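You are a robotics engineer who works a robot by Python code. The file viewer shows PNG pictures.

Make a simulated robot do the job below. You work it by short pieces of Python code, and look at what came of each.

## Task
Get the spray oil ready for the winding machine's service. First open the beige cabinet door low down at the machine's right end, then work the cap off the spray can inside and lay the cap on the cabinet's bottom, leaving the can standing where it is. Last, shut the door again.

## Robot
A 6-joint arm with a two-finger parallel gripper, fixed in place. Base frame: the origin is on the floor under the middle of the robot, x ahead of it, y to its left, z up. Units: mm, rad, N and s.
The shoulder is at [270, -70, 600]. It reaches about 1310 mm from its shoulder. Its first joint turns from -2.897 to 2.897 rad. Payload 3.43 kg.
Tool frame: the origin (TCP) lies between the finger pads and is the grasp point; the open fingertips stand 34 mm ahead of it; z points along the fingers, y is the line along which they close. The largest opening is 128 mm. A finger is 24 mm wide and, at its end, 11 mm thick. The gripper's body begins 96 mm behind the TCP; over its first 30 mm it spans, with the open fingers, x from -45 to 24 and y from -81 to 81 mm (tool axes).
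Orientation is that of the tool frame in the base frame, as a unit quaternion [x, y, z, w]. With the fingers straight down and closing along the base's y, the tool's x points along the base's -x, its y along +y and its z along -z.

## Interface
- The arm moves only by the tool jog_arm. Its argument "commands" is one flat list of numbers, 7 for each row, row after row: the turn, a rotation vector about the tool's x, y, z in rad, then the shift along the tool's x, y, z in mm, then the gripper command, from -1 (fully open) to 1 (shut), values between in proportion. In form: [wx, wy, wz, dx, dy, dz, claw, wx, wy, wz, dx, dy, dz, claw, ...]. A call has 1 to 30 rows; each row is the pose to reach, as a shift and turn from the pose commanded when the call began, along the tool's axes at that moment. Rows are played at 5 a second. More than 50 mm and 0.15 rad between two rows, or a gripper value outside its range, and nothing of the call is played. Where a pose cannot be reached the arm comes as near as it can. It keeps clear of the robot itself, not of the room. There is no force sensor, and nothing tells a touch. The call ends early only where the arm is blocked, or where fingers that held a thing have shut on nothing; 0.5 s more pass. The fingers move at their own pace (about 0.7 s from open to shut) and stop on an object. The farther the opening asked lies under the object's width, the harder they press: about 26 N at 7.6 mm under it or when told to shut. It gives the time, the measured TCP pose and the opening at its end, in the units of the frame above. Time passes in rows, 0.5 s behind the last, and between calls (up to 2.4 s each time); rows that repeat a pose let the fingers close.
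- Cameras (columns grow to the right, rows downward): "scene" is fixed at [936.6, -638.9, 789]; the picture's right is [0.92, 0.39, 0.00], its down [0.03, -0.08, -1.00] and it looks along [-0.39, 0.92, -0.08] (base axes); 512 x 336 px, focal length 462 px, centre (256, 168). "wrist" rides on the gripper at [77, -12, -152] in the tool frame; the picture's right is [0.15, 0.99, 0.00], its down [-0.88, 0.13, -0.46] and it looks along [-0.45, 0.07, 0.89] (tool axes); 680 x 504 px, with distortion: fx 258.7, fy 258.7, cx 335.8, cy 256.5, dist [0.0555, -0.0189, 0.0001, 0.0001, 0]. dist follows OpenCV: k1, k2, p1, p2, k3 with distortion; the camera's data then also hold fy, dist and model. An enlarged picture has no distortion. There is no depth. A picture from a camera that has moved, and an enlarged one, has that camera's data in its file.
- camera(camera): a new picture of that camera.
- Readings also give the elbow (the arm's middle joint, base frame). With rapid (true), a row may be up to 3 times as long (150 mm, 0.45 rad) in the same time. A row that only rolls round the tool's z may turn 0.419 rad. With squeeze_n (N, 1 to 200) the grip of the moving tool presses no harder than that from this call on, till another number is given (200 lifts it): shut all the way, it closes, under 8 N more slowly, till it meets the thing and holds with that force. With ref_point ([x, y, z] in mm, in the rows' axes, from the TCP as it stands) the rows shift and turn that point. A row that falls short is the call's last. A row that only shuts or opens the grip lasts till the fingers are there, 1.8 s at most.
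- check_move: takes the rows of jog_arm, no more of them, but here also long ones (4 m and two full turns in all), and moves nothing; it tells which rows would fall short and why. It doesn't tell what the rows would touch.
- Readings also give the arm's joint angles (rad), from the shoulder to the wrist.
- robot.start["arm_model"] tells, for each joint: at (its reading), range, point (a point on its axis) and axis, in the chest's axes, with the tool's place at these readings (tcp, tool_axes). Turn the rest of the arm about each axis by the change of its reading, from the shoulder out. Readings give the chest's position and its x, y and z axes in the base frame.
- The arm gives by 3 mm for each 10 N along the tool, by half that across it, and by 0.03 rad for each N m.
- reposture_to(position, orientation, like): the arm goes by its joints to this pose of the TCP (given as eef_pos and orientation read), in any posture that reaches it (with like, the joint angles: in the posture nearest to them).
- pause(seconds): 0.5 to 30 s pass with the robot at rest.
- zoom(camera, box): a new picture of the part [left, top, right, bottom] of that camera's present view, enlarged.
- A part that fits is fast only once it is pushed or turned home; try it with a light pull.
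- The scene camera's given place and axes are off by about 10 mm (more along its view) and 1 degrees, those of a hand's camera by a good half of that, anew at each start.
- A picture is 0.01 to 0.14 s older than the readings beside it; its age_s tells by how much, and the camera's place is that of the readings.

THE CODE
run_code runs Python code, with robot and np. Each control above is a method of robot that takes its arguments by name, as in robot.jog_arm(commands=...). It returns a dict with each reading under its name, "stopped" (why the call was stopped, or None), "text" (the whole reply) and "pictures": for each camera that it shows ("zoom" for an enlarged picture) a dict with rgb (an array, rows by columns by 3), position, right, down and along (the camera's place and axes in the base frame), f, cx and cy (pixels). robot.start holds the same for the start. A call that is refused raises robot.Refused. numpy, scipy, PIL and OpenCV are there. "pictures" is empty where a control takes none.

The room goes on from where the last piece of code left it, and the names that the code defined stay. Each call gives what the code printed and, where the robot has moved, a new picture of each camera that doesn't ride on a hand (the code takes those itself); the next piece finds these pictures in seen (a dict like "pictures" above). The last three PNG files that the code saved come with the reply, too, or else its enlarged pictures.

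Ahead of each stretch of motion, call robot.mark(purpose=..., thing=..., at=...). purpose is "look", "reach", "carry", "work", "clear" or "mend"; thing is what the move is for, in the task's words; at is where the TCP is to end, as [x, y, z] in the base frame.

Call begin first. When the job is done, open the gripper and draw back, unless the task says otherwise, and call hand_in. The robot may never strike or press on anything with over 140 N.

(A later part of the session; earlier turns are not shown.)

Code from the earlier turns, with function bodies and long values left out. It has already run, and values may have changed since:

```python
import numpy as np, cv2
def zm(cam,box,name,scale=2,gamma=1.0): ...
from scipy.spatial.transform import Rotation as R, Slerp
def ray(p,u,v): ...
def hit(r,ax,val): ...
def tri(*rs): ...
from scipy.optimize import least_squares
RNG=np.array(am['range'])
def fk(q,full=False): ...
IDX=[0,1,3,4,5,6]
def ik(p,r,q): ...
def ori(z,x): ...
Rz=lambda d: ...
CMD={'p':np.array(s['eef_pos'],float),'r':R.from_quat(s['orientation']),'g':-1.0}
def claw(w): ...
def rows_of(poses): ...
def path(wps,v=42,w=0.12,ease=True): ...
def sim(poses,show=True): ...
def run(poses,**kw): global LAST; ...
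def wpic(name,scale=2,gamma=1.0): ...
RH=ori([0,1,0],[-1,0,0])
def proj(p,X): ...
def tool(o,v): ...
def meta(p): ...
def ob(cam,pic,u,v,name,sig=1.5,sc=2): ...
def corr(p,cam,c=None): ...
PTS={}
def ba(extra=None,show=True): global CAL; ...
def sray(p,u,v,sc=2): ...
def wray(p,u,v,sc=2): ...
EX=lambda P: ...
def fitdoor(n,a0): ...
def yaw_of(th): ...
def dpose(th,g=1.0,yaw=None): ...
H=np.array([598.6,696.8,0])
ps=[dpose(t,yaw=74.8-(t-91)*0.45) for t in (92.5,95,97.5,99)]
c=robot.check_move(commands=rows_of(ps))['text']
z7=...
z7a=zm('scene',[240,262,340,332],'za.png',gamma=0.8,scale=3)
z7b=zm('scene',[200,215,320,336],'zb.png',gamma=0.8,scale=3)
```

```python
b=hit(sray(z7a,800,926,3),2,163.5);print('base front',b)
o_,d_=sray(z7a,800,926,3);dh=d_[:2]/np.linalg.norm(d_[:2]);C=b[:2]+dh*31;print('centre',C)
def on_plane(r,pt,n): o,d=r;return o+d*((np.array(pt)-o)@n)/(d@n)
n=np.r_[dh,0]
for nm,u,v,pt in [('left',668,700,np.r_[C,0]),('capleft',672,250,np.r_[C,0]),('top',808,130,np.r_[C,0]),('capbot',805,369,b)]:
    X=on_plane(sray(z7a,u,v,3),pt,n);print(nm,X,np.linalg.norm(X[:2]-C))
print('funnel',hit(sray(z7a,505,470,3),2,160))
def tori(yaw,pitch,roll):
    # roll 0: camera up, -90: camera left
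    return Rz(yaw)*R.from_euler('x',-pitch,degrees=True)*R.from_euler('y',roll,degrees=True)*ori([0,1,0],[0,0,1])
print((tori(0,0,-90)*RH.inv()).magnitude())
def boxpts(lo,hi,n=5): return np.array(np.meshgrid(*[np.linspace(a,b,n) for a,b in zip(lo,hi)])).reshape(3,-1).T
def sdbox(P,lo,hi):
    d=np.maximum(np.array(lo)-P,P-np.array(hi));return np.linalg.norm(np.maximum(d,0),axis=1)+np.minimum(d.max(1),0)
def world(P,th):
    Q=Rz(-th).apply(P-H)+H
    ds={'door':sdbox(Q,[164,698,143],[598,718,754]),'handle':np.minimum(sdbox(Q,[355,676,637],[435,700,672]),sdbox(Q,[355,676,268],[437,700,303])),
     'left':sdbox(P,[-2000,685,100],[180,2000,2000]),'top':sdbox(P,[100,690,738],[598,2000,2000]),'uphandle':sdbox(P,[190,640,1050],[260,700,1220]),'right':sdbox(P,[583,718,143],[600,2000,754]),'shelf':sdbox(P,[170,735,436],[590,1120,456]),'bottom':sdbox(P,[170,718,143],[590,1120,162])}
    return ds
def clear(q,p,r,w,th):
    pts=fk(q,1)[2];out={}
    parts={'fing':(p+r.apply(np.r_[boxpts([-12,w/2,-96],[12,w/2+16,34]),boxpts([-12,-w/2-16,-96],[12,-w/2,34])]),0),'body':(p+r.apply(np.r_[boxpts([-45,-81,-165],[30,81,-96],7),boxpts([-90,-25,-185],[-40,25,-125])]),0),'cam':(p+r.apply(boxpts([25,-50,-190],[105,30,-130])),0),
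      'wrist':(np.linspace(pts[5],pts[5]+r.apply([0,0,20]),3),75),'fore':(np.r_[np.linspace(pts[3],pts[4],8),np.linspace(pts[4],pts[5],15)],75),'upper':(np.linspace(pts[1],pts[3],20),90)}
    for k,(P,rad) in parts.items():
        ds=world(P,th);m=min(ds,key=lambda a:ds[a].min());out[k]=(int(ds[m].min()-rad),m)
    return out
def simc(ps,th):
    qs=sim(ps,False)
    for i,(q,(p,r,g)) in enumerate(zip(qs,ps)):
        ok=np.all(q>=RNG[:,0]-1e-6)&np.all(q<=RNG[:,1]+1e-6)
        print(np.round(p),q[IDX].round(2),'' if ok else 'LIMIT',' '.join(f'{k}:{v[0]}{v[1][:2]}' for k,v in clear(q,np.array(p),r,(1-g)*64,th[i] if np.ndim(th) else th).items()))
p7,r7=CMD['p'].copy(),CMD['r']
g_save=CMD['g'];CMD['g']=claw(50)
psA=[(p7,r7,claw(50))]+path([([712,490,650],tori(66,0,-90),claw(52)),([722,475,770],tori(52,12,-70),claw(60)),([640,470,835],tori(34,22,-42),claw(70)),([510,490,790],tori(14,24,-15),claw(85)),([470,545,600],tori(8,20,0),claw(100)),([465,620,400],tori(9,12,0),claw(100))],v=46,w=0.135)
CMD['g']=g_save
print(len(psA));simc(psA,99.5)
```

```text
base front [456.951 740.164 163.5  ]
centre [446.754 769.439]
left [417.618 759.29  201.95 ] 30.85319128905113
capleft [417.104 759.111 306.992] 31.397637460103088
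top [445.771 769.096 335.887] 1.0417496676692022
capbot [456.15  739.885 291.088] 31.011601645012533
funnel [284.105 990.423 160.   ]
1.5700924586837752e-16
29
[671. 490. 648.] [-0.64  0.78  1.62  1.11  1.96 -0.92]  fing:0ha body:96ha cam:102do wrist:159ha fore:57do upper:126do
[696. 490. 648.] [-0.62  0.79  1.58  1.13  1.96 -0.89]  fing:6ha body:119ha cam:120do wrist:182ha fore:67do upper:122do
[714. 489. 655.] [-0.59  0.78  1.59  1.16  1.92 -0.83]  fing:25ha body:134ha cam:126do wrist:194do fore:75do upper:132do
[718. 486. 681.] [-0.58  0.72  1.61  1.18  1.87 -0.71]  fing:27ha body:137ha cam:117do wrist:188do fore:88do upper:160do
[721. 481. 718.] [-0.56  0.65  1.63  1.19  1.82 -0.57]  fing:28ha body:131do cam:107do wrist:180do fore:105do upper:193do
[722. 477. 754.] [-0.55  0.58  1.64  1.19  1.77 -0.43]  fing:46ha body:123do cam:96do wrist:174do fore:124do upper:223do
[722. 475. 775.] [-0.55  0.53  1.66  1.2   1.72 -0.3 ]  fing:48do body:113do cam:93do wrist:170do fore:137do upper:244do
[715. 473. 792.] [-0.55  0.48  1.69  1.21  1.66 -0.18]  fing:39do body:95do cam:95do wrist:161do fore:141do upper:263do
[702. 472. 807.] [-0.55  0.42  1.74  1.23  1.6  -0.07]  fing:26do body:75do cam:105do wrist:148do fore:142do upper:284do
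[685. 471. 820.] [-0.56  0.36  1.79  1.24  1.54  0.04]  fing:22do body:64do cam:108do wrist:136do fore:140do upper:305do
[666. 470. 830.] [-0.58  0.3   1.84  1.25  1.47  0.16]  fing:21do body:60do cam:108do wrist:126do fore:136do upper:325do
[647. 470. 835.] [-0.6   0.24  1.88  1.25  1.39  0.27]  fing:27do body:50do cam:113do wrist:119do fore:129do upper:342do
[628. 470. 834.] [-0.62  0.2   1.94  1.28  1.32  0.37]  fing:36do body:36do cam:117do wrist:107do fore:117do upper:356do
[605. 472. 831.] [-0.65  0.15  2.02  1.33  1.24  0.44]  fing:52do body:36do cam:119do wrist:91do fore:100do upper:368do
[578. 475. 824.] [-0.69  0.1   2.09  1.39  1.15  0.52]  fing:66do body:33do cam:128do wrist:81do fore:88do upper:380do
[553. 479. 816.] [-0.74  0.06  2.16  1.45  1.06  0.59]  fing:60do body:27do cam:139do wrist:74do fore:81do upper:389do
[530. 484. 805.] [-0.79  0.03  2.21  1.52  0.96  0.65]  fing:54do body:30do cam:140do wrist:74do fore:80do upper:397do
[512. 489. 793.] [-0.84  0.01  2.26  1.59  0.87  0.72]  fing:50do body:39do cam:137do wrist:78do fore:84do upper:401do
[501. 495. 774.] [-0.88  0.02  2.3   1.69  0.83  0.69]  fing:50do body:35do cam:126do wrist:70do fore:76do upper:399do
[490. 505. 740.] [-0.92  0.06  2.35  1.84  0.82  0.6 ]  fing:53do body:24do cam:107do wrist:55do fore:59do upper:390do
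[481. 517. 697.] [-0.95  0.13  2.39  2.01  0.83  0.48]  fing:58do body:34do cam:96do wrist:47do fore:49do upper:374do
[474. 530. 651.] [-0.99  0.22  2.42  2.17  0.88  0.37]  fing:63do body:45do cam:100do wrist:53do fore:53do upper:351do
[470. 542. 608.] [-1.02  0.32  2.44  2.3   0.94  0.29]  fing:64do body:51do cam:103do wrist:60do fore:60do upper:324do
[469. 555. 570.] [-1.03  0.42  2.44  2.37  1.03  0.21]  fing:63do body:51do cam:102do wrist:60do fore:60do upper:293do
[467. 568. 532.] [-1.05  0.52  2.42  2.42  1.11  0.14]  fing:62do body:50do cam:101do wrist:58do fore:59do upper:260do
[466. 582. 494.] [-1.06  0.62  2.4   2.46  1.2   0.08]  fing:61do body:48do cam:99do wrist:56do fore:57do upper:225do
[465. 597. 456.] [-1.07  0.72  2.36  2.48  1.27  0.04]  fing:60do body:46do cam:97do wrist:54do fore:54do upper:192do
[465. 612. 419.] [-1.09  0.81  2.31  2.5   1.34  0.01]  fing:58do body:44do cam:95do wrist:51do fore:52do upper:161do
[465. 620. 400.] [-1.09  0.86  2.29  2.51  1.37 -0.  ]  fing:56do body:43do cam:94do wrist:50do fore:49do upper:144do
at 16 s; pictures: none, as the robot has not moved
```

```python
ps1=[(p7,r7,claw(50)),(np.array([688,490,648.]),tori(69,0,-90),claw(50)),(np.array([712,490,652.]),tori(66,0,-90),claw(50))]
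sv=dict(CMD);CMD.update(p=ps1[-1][0],r=ps1[-1][1],g=ps1[-1][2])
psA=path([([735,478,775],tori(52,12,-70),claw(60)),([640,470,855],tori(34,22,-42),claw(70)),([485,490,800],tori(14,24,-12),claw(85)),([450,550,600],tori(8,20,0),claw(100)),([462,655,350],tori(8,8,0),claw(100))],v=46,w=0.135)
CMD.update(sv)
print(len(psA));simc(ps1+psA,99.5)
```

```text
29
[671. 490. 648.] [-0.64  0.78  1.62  1.11  1.96 -0.92]  fing:0ha body:96ha cam:102do wrist:159ha fore:57do upper:126do
[688. 490. 648.] [-0.63  0.79  1.6   1.13  1.96 -0.9 ]  fing:1ha body:112ha cam:113do wrist:174ha fore:64do upper:125do
[712. 490. 652.] [-0.6   0.79  1.57  1.16  1.95 -0.88]  fing:22ha body:133ha cam:129do wrist:196ha fore:73do upper:124do
[719. 488. 670.] [-0.59  0.76  1.57  1.17  1.93 -0.8 ]  fing:28ha body:138ha cam:129do wrist:198do fore:82do upper:139do
[728. 485. 704.] [-0.57  0.7   1.58  1.19  1.88 -0.66]  fing:36ha body:146do cam:126do wrist:197do fore:100do upper:168do
[733. 482. 735.] [-0.56  0.65  1.59  1.2   1.84 -0.53]  fing:44ha body:143do cam:119do wrist:192do fore:118do upper:195do
[735. 479. 761.] [-0.55  0.59  1.6   1.19  1.78 -0.4 ]  fing:60ha body:136do cam:109do wrist:188do fore:134do upper:219do
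[734. 477. 782.] [-0.54  0.54  1.62  1.2   1.73 -0.27]  fing:61do body:126do cam:107do wrist:184do fore:146do upper:240do
[726. 475. 802.] [-0.54  0.48  1.66  1.21  1.68 -0.16]  fing:50do body:107do cam:110do wrist:175do fore:152do upper:261do
[711. 473. 820.] [-0.55  0.42  1.7   1.23  1.62 -0.04]  fing:40do body:89do cam:121do wrist:163do fore:155do upper:284do
[691. 472. 836.] [-0.56  0.35  1.76  1.24  1.55  0.08]  fing:39do body:81do cam:126do wrist:151do fore:155do upper:308do
[669. 471. 848.] [-0.58  0.29  1.81  1.24  1.48  0.2 ]  fing:40do body:77do cam:126do wrist:142do fore:152do upper:329do
[647. 470. 855.] [-0.6   0.23  1.86  1.24  1.4   0.32]  fing:47do body:65do cam:133do wrist:136do fore:146do upper:347do
[625. 470. 854.] [-0.62  0.18  1.92  1.27  1.33  0.41]  fing:55do body:56do cam:137do wrist:124do fore:133do upper:361do
[598. 472. 850.] [-0.65  0.13  2.    1.32  1.25  0.49]  fing:71do body:57do cam:140do wrist:109do fore:117do upper:374do
[568. 475. 843.] [-0.7   0.08  2.08  1.38  1.16  0.57]  fing:85do body:50do cam:149do wrist:99do fore:106do upper:386do
[539. 478. 833.] [-0.75  0.03  2.15  1.44  1.06  0.64]  fing:81do body:48do cam:160do wrist:92do fore:99do upper:396do
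[512. 482. 821.] [-0.81 -0.    2.22  1.51  0.96  0.71]  fing:77do body:50do cam:160do wrist:93do fore:99do upper:403do
[492. 487. 808.] [-0.87 -0.03  2.26  1.58  0.86  0.78]  fing:76do body:63do cam:158do wrist:99do fore:104do upper:407do
[480. 493. 791.] [-0.91 -0.03  2.3   1.66  0.8   0.78]  fing:74do body:60do cam:152do wrist:98do fore:103do upper:407do
[470. 501. 762.] [-0.95  0.01  2.35  1.8   0.78  0.69]  fing:75do body:48do cam:135do wrist:84do fore:88do upper:401do
[462. 513. 722.] [-0.98  0.07  2.39  1.97  0.79  0.56]  fing:78do body:53do cam:121do wrist:72do fore:75do upper:388do
[455. 526. 677.] [-1.02  0.16  2.43  2.14  0.83  0.43]  fing:83do body:62do cam:118do wrist:71do fore:71do upper:368do
[451. 540. 632.] [-1.05  0.26  2.45  2.29  0.89  0.32]  fing:84do body:68do cam:122do wrist:77do fore:77do upper:343do
[450. 553. 592.] [-1.07  0.35  2.45  2.39  0.97  0.24]  fing:82do body:70do cam:121do wrist:79do fore:80do upper:316do
[450. 567. 554.] [-1.08  0.46  2.44  2.45  1.07  0.16]  fing:79do body:67do cam:119do wrist:77do fore:78do upper:283do
[450. 581. 517.] [-1.09  0.56  2.42  2.49  1.16  0.1 ]  fing:77do body:65do cam:116do wrist:74do fore:75do upper:249do
[451. 596. 479.] [-1.1   0.67  2.39  2.52  1.25  0.05]  fing:73do body:61do cam:113do wrist:71do fore:72do upper:216do
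[453. 612. 442.] [-1.11  0.76  2.34  2.54  1.32  0.02]  fing:69do body:57do cam:109do wrist:67do fore:67do upper:184do
[456. 629. 405.] [-1.12  0.86  2.29  2.55  1.39 -0.  ]  fing:64do body:52do cam:103do wrist:61do fore:61do upper:152do
[460. 646. 368.] [-1.13  0.95  2.22  2.56  1.44 -0.02]  fing:57do body:45do cam:97do wrist:55do fore:49do upper:114do
[462. 655. 350.] [-1.13  1.    2.19  2.56  1.46 -0.02]  fing:54do body:41do cam:93do wrist:51do fore:44do upper:95do
at 16 s; pictures: none, as the robot has not moved
```

```python
robot.mark(purpose='clear',thing='beige cabinet door',at=[712,490,652])
O8=run(ps1)
z8a=zm('scene',[240,262,340,332],'za.png',gamma=0.8,scale=2)
def edge_col(z): 
    row=z['rgb'][5:20].astype(float).mean(axis=(0,2));d=row[3:]-row[:-3];d[:230]=0;return int(np.argmax(d))
print(edge_col(z7a),edge_col(z8a))
c=robot.check_move(commands=rows_of(psA))['text'];print(c)
if 'every row' in c and O8['stopped'] is None and abs(edge_col(z7a)-edge_col(z8a))<20:
    robot.mark(purpose='reach',thing='cap of the spray can',at=[462,655,350])
    O9=run(psA)
    W9=wpic('w1.png')
    z9=zm('scene',[200,215,340,336],'zb.png',gamma=0.8,scale=3)
```

```text
clock: 17.6
eef_pos: [713.9, 490.1, 654.5]
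orientation: [-0.385, 0.593, 0.592, -0.386]
grip_width: 49.8
joint angles: [-0.599, 0.787, 0.0, 1.569, 1.154, 1.953, -0.866]
elbow: [629.2, 176.1, 973.4]
joints allow a turn about the tool's z of: [3.84, -2.094]
chest position: [270.5, 1.5, 598.5]
chest axes: [[1.0, 0.0, -0.002], [0.0, 1.0, -0.001], [0.002, 0.001, 1.0]]
stopped None err [1.9 0.1 2.5] [-0.002  0.     0.002]
309 310
every row is in reach
clock: 23.9
eef_pos: [461.6, 654.2, 355.5]
orientation: [0.496, 0.569, 0.43, -0.495]
grip_width: 101.2
joint angles: [-1.129, 0.981, 0.0, 2.199, 2.566, 1.463, -0.021]
elbow: [484.7, 381.3, 881.7]
joints allow a turn about the tool's z of: [2.967, -2.967]
chest position: [270.2, 0.8, 598.9]
chest axes: [[1.0, 0.0, -0.0015], [0.0, 1.0, -0.0017], [0.0015, 0.0017, 1.0]]
stopped None err [-0.4 -0.8  5.5] [-0.001  0.002 -0.001]
at 24 s; pictures: scene, za.png, w1.png, zb.png
```

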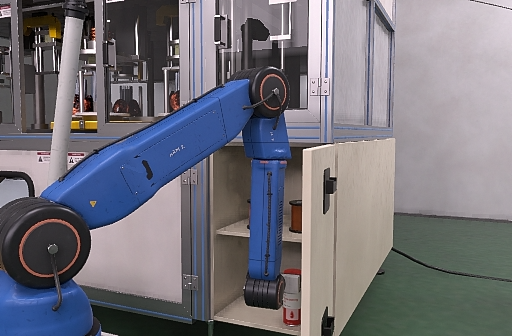

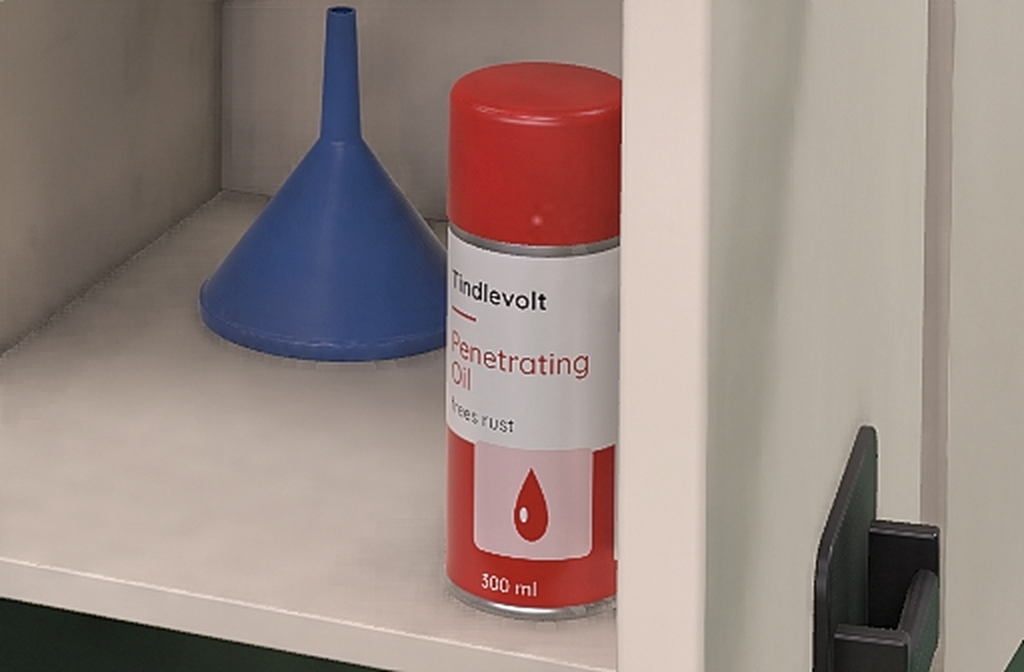

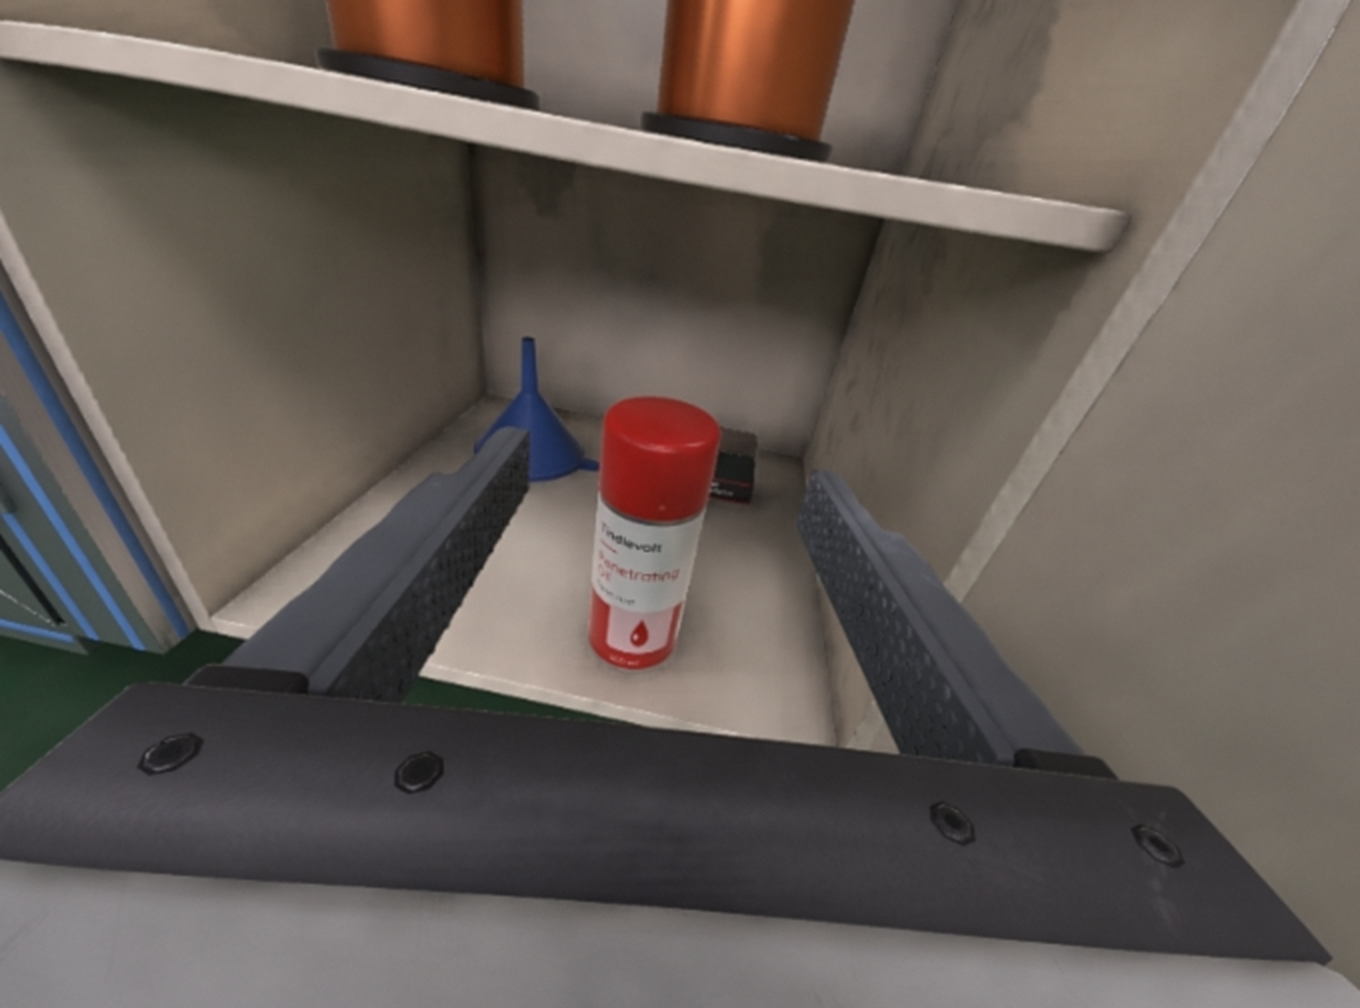

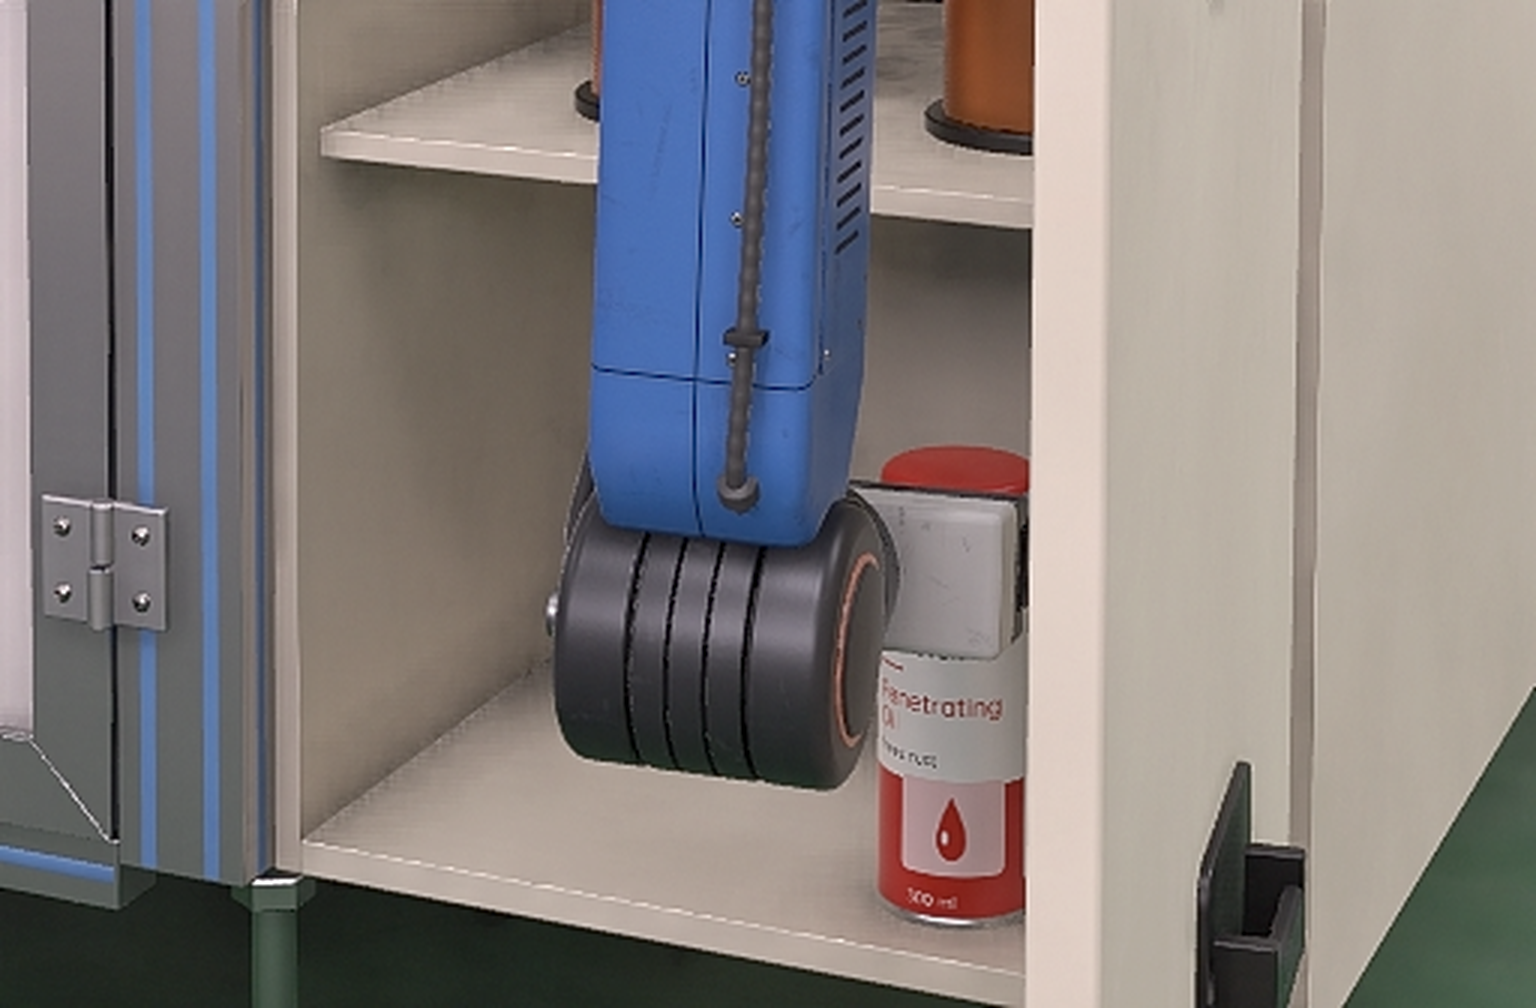

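```python
w9a=zm('wrist',[205,160,455,345],'wa.png',gamma=0.7)
w9b=zm('wrist',[40,250,200,369],'wb.png',gamma=0.7)
z9a=zm('scene',[250,280,335,336],'za.png',gamma=0.8,scale=3)
```

```text
at 24 s; pictures: wa.png, wb.png, za.png
```

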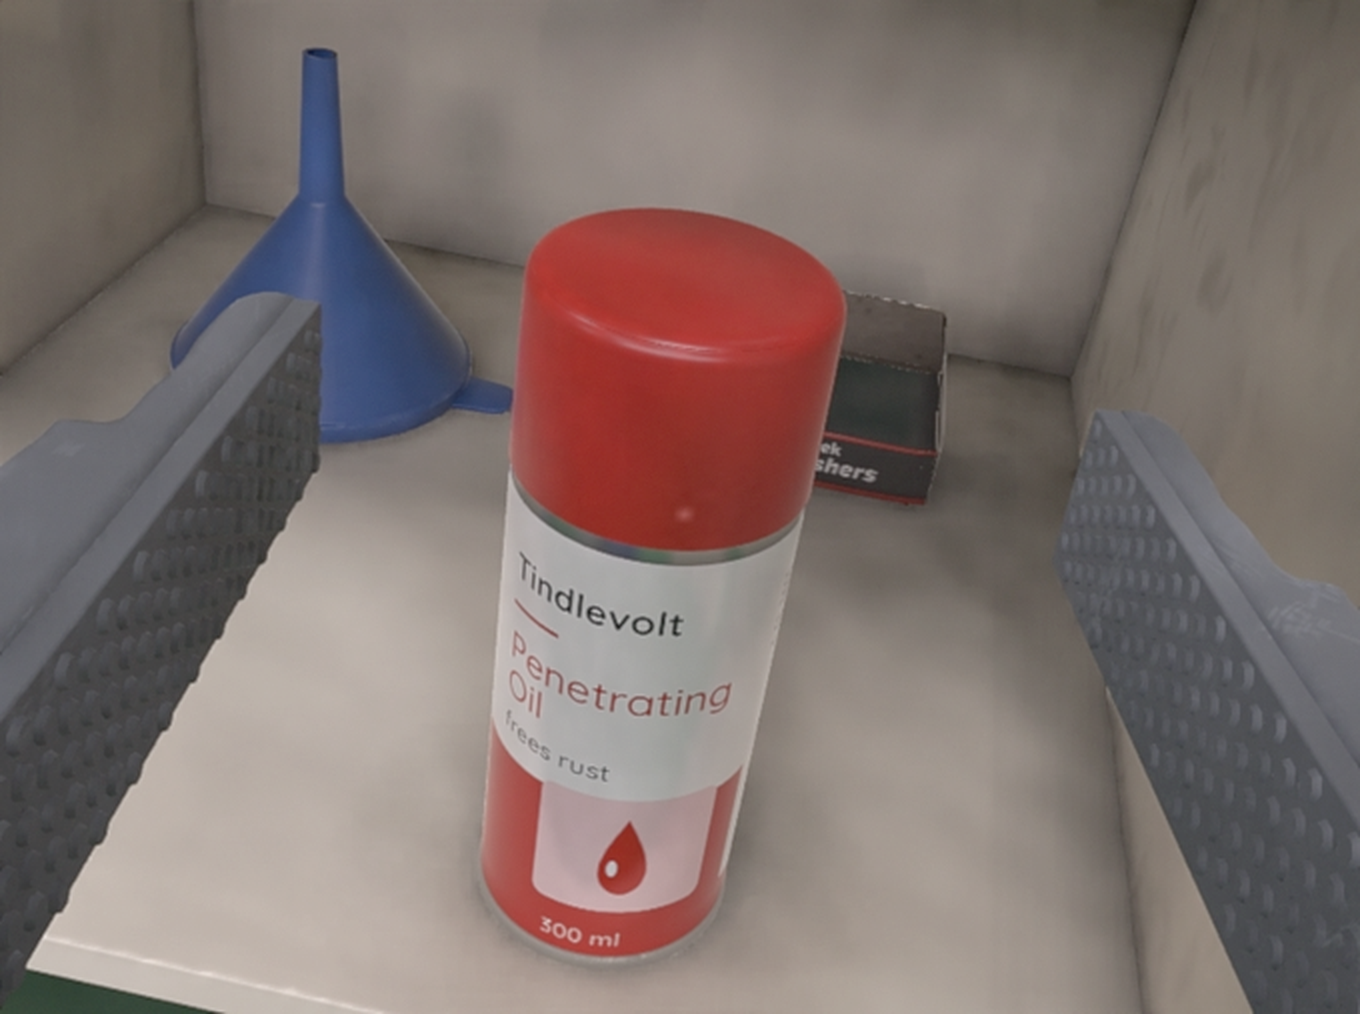

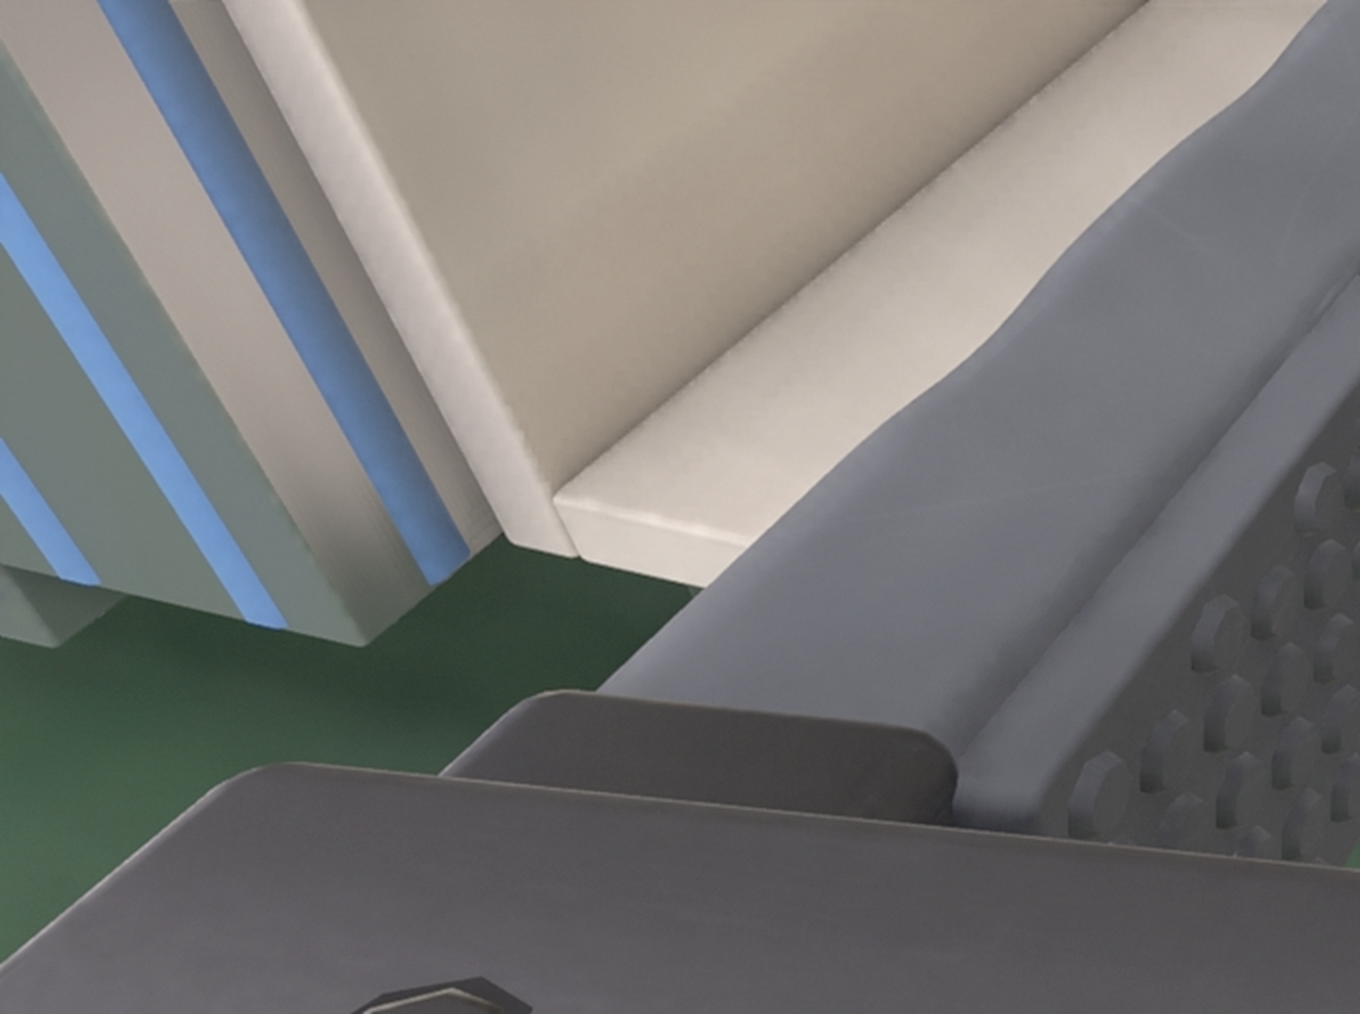

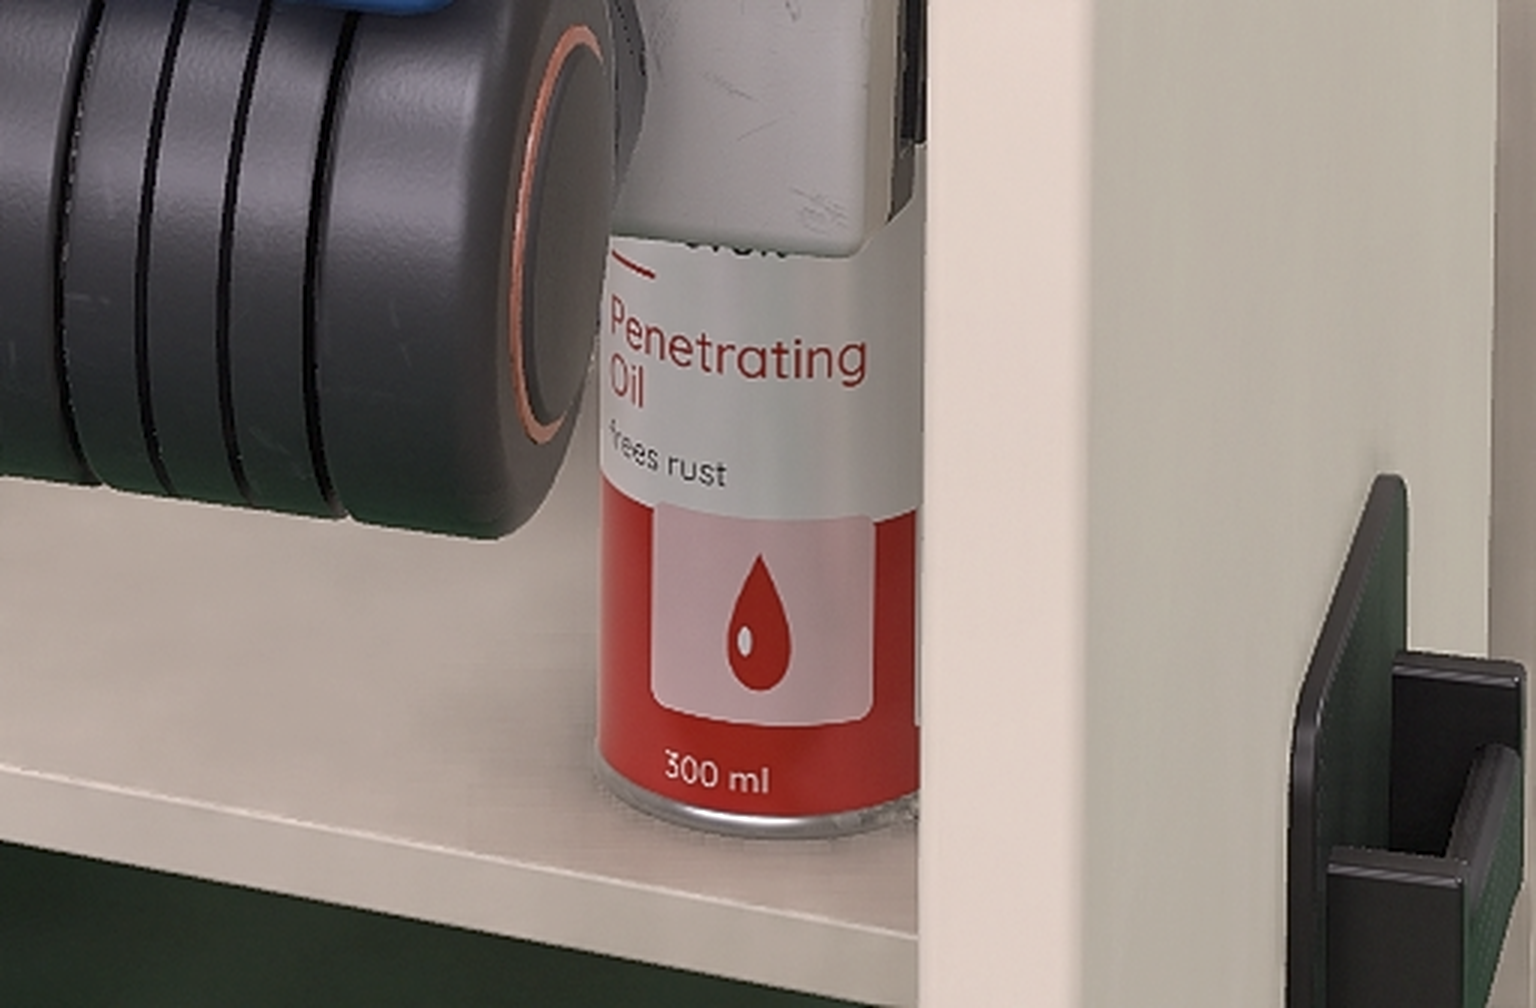

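```python
for n,a,b in [('drop',(z9a,759,553),(w9a,629,821)),('dropw',(z9a,744,641),(w9a,611,869)),('ml',(z9a,767,793),(w9a,617,946)),('dash',(z9a,655,276),(w9a,558,636)),('volt',(z7a,817,465),(w9a,680,636)),('ftip',(z7a,513,16),(w9a,320,52)),('bcorner',(z7a,333,285),(w9a,206,204)),('bFL',(z7b,386,842),(w9b,554,497)),('bFLu',(z7b,386,874),(w9b,579,556))]:
    ob('s',*a,n,1.5,3);ob('w',*b,n,1.5)
ob('w',w9a,1096,412,('tool',O9,(1,1)),3);ob('w',w9a,319,303,('tool',O9,(1,-1)),3)
EX2=lambda P:EX(P)+[(P['bcorner'][2]-P['bFL'][2])/1.0]
ba(EX2)
def fitcyl(pic,left,right,surf,cam='w'):
    def f(x):
        r=[]
        for u,v in left+right:
            o,d=ray(corr(pic,cam),u/2,v/2);dh=d[:2]/np.linalg.norm(d[:2]);e=x[:2]-o[:2];r.append(abs(e[0]*dh[1]-e[1]*dh[0])-x[2])
        for X in surf: r.append(np.linalg.norm(X[:2]-x[:2])-x[2])
        return r
    o=least_squares(f,[447,769,30]);return o.x,o.fun
cy,res=fitcyl(w9a,[(509,480),(497,660),(484,840)],[(805,510),(767,690),(728,870)],[PTS[k] for k in ('drop','dropw','ml','dash','volt')]);print(cy,res)
def oncyl(r,c,rad,far=False):
    o,d=r;e=o[:2]-c[:2];a=d[:2]@d[:2];b=2*e@d[:2];cc=e@e-rad**2;t=(-b+(1 if far else -1)*np.sqrt(b*b-4*a*cc))/2/a;return o+t*d
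print('cap bottom',oncyl(wray(w9a,655,547),cy,cy[2]),'base',oncyl(wray(w9a,600,967),cy,cy[2]),'top front',oncyl(wray(w9a,675,340),cy,cy[2]-3),'top back',oncyl(wray(w9a,690,211),cy,cy[2]-3,True))
print('base scene',oncyl(sray(z9a,765,838,3),cy,cy[2]))
print('front edge',hit(wray(w9a,215,974),1,PTS['bFL'][1]),hit(sray(z9a,400,838,3),1,PTS['bFL'][1]))
```

```text
cost 61.37116888727865 cal [-0.767 -3.251 10.066  0.002 -0.017 -0.007  1.006 -2.974  7.851 -0.004
  0.002  0.001  0.134 -0.608 -0.059] 
sd [3.527 3.072 3.002 0.002 0.003 0.002 0.53  0.531 1.09  0.002 0.003 0.001
 0.175 0.146 0.695]
TR [597.2 702.8 752.6] [0.7 2.  0.7]
bFL [179.  720.6 154.9] [2.8 2.6 3. ]
bFLu [178.4 720.4 141.6] [2.7 2.5 2.9]
bcorner [ 178.  1116.3  155. ] [3.4 7.5 3.2]
dash [431.2 746.7 258.2] [0.9 2.9 2.1]
drop [452.2 745.  210.8] [0.8 2.4 2. ]
dropw [449.8 744.6 194.4] [0.8 2.4 2. ]
ftip [286.1 986.4 283.6] [16.6 41.8 14.4]
glass [511.5 695.3 854.1] [0.7 1.4 0.7]
h1LB [355.5 677.5 637.6] [0.4 1.8 0.3]
h1LT [355.5 676.2 670.6] [0.4 1.7 0.3]
h1RB [434.5 676.7 638.1] [0.4 1.1 0.3]
h1RT [434.3 676.4 671.5] [0.4 1.1 0.3]
h1in [427.4 676.6 659.8] [0.4 1.1 0.3]
mitre [549.5 696.1 816.3] [0.7 2.  0.8]
ml [454.1 745.7 166.4] [0.8 2.3 2. ]
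pl2 [443.2 701.  321.1] [1.1 3.  2.6]
plTR [443.  695.6 693.2] [0.6 2.2 0.6]
postL [549.8 697.9 756. ] [0.6 1.8 0.6]
postR [582.7 699.2 756.7] [0.7 2.1 0.7]
s1 [530.2 687.  905.6] [0.7 1.4 0.7]
s2 [530.2 687.  933.4] [0.8 1.4 0.8]
s3 [565.7 688.4 904.7] [0.8 1.4 0.8]
s4 [565.7 688.5 932.7] [0.8 1.4 0.8]
volt [456.1 745.8 265.8] [0.7 3.  2.1]
  big w (1, 1) [0.244 2.704]
  big w (1, -1) [1.068 2.701]
  big w (1, 1) [ 2.554 -0.445]
  big w (1, -1) [ 3.199 -0.681]
  big w (1, 1) [-2.984 -2.41 ]
  big w (1, -1) [-3.355 -2.217]
[444.599 775.805  31.823] [ 0.386 -0.077 -0.385 -0.557  0.052  0.542 -0.091 -0.15  -0.281  0.233
  0.327]
cap bottom [448.5   744.222 287.568] base [450.861 744.604 158.594] top front [446.118 747.022 331.033] top back [439.081 804.095 331.259]
base scene [454.    745.402 158.204]
front edge [363.357 720.629 155.942] [393.119 720.629 156.91 ]
at 24 s; pictures: none, as the robot has not moved
```

```python
RC=tori(8,0,0)
ps=path([([453,715,316],tori(8,2,0),claw(96)),([444.6,774,307],RC,claw(90))],v=30)
simc(ps,99.5)
c=robot.check_move(commands=rows_of(ps))['text'];print(c)
if 'every row' in c:
    robot.mark(purpose='reach',thing='cap of the spray can',at=[444.6,774,311])
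    O10=run(ps)
    W10=wpic('w1.png')
    w10a=zm('wrist',[185,150,485,372],'wa.png',gamma=0.7)
    z10a=zm('scene',[235,262,345,336],'za.png',gamma=0.8,scale=3)
```

```text
[460. 666. 342.] [-1.14  1.02  2.16  2.57  1.48 -0.02]  fing:54do body:41do cam:93do wrist:51do fore:45do upper:87do
[457. 688. 327.] [-1.16  1.07  2.1   2.59  1.51 -0.01]  fing:55do body:41do cam:93do wrist:50do fore:47do upper:76do
[454. 711. 317.] [-1.18  1.11  2.04  2.61  1.53 -0.  ]  fing:56do body:40do cam:92do wrist:50do fore:50do upper:71do
[450. 735. 311.] [-1.2   1.13  1.98  2.63  1.52  0.02]  fing:57do body:40do cam:92do wrist:49do fore:50do upper:73do
[446. 761. 308.] [-1.22  1.15  1.92  2.65  1.5   0.03]  fing:59do body:39do cam:91do wrist:49do fore:49do upper:78do
[445. 774. 307.] [-1.23  1.16  1.89  2.66  1.49  0.04]  fing:59do body:39do cam:88sh wrist:48do fore:49do upper:81do
every row is in reach
clock: 25.4
eef_pos: [444.4, 774.6, 308.1]
orientation: [0.463, 0.534, 0.465, -0.533]
grip_width: 91.2
joint angles: [-1.234, 1.148, 0.0, 1.899, 2.663, 1.489, 0.04]
elbow: [449.2, 438.9, 794.4]
joints allow a turn about the tool's z of: [2.967, -2.967]
chest position: [270.2, 1.0, 598.9]
chest axes: [[1.0, -0.0002, -0.0015], [0.0002, 1.0, -0.0022], [0.0015, 0.0022, 1.0]]
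stopped None err [-0.2  0.6  1.1] [ 0.001 -0.003 -0.001]
at 25 s; pictures: scene, w1.png, wa.png, za.png
```

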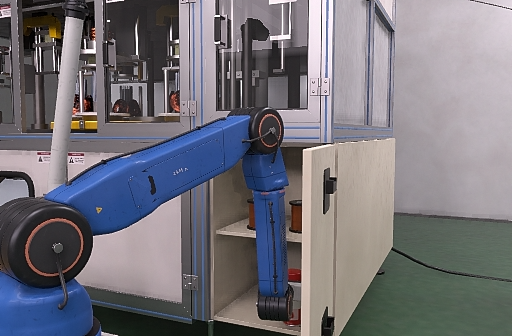

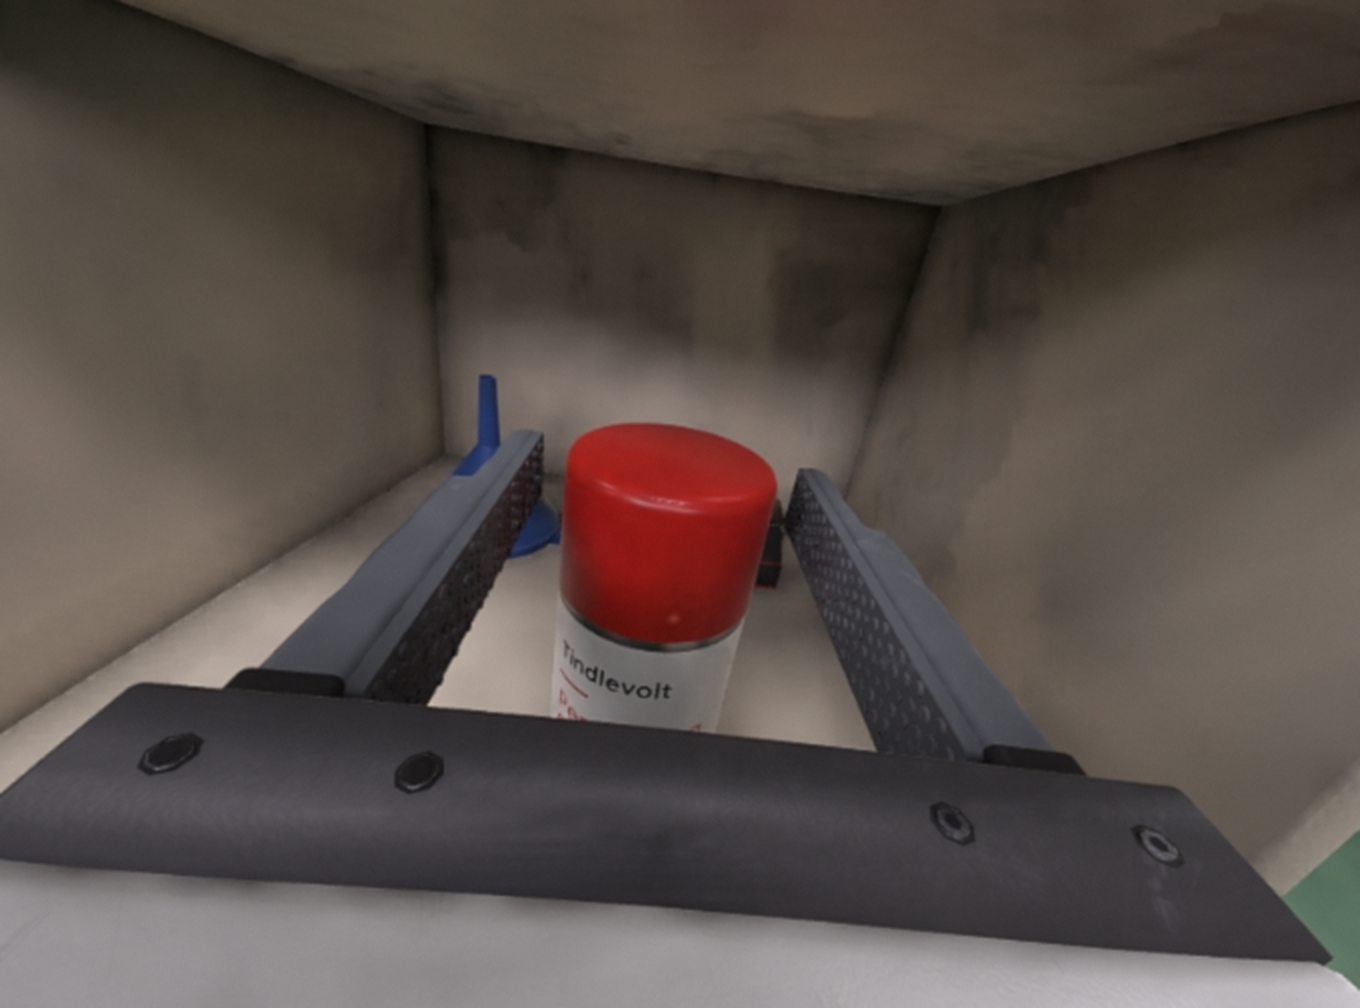

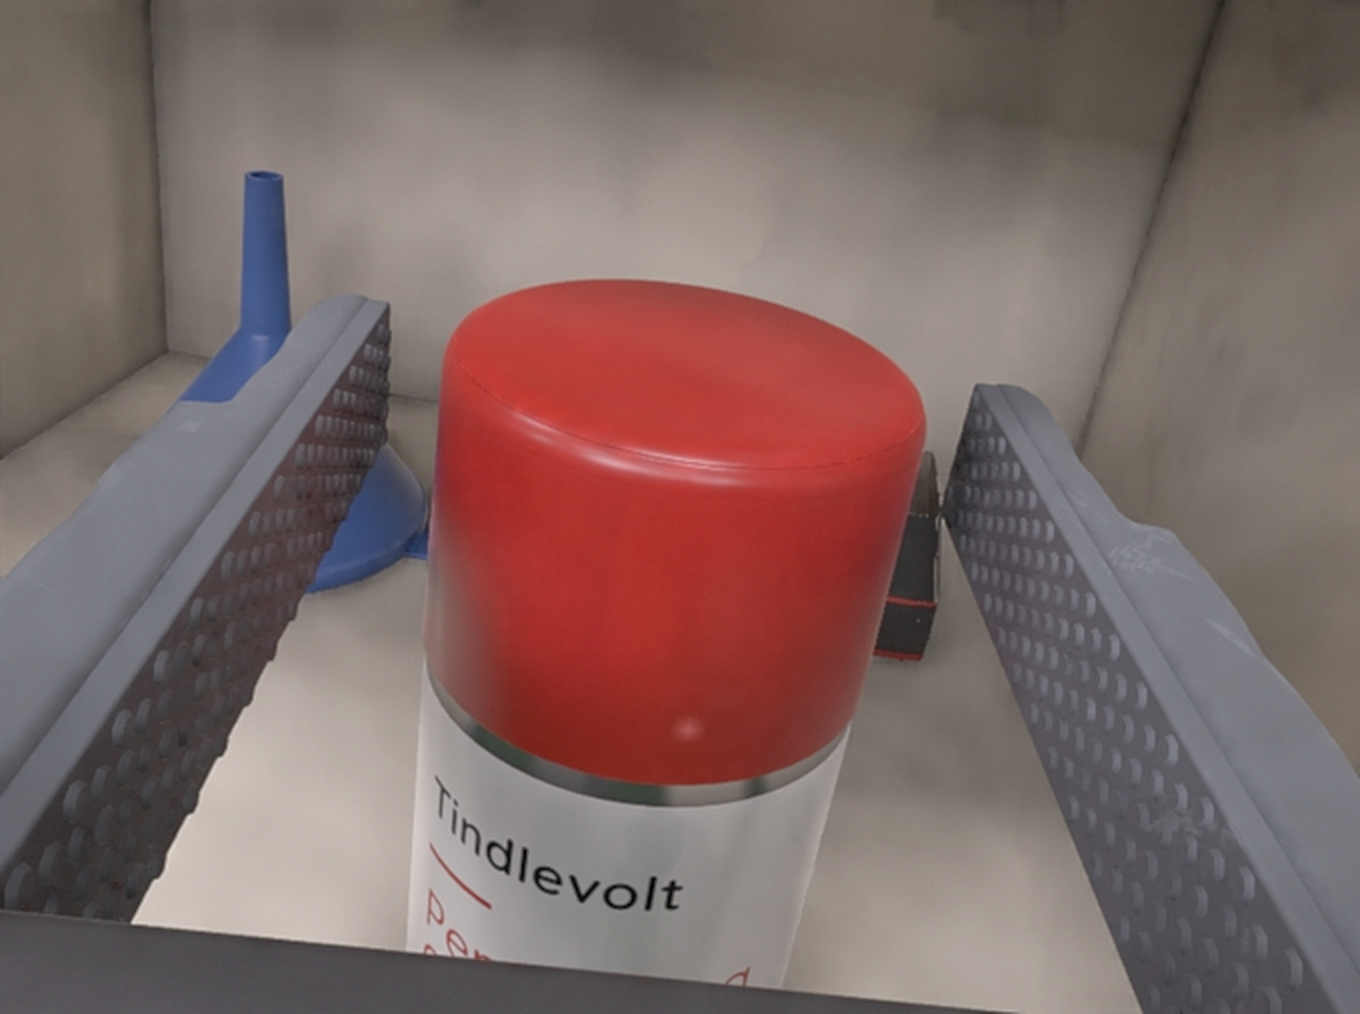

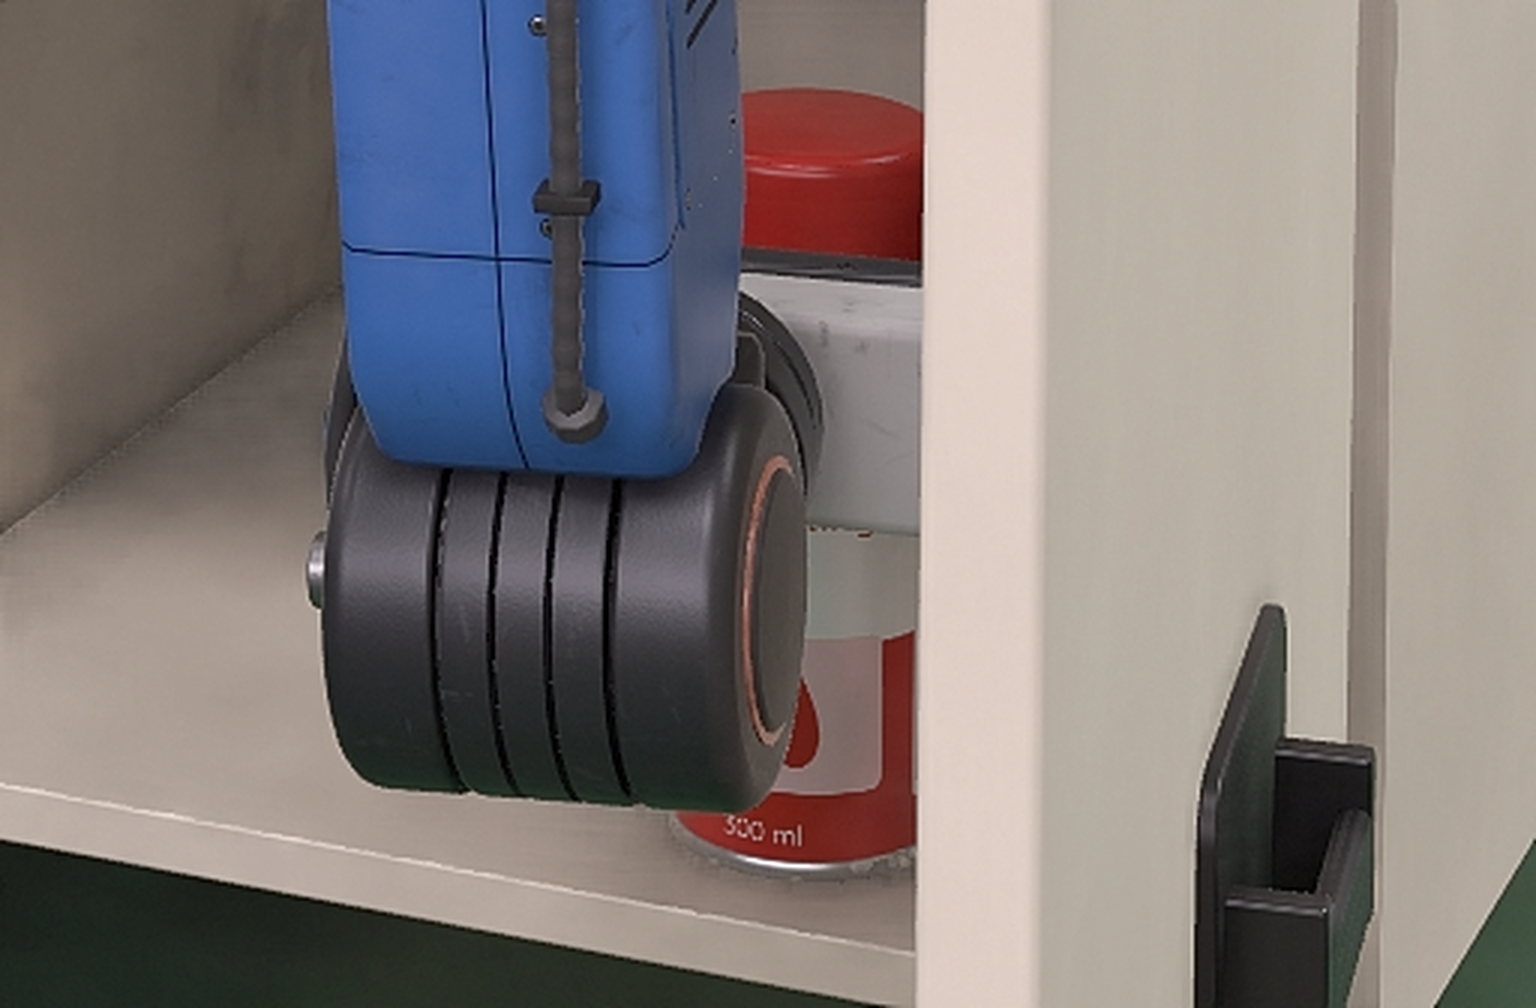

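```python
for n,u,v in [('dash',490,908),('volt',677,911),('ftip',264,176),('bcorner',168,352)]: ob('w',w10a,u,v,n)
ba(EX2,False)
for k in ('dash','volt','ftip','bcorner','bFL','ml'): print(k,PTS[k])
cy,res=fitcyl(w10a,[(422,690),(408,900)],[(848,735),(790,950)],[PTS[k] for k in ('drop','dropw','ml','dash','volt')]);print(cy,res)
print('cap bottom',oncyl(wray(w10a,640,782),cy,cy[2]),'top front',oncyl(wray(w10a,670,461),cy,cy[2]-4),'base',oncyl(sray(z9a,765,838,3),cy,cy[2]))
print('in tool',R.from_quat(O10['orientation']).inv().apply(np.r_[cy[:2],310]-O10['eef_pos']))
```

```text
cost 62.6154140730775 cal [-0.542 -3.258  9.578  0.002 -0.017 -0.007  1.222 -2.888  7.706 -0.003
  0.001  0.001  0.148 -0.602 -0.108] 
sd [3.32  2.7   2.847 0.002 0.002 0.002 0.41  0.509 1.079 0.002 0.002 0.001
 0.174 0.144 0.691]
  big w (1, 1) [0.233 2.667]
  big w (1, -1) [1.075 2.727]
  big w (1, 1) [ 2.551 -0.466]
  big w (1, -1) [ 3.186 -0.667]
  big w (1, 1) [-2.991 -2.429]
  big w (1, -1) [-3.372 -2.203]
dash [430.405 748.202 257.209]
volt [455.46  747.772 264.538]
ftip [281.223 997.687 279.761]
bcorner [ 177.134 1117.223  154.66 ]
bFL [178.369 720.604 154.648]
ml [453.84  745.9   166.069]
[443.398 776.01   31.451] [ 0.018  0.252 -0.03  -0.099  0.535  0.408  0.418 -0.758 -0.745]
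cap bottom [447.77  744.864 287.383] top front [444.896 748.6   329.013] base [453.452 746.209 157.503]
in tool [ 1.901 -0.791  1.537]
at 25 s; pictures: none, as the robot has not moved
```

```python
PC=np.array([444.0,774.5,308.])
robot.mark(purpose='work',thing='cap of the spray can',at=[444,774.5,317])
ps=[(PC,RC,claw(72)),(PC,RC,1.0)]+[(PC+[0,0,d],RC,1.0) for d in (1,3,5,7,8)]
O11=run(ps)
w11a=zm('wrist',[185,150,485,372],'wa.png',gamma=0.7)
z11a=zm('scene',[235,262,345,336],'za.png',gamma=0.8,scale=3)
```

```text
clock: 27.5
eef_pos: [444.9, 775.2, 319.4]
orientation: [0.466, 0.535, 0.462, -0.532]
grip_width: 64.4
joint angles: [-1.234, 1.129, 0.0, 1.909, 2.663, 1.475, 0.047]
elbow: [446.9, 437.0, 803.3]
joints allow a turn about the tool's z of: [2.967, -2.967]
chest position: [270.2, 1.1, 598.9]
chest axes: [[1.0, 0.0, -0.0015], [0.0, 1.0, -0.0022], [0.0015, 0.0022, 1.0]]
stopped None err [0.9 0.7 3.4] [-0.007  0.001 -0.001]
at 28 s; pictures: scene, wa.png, za.png
```

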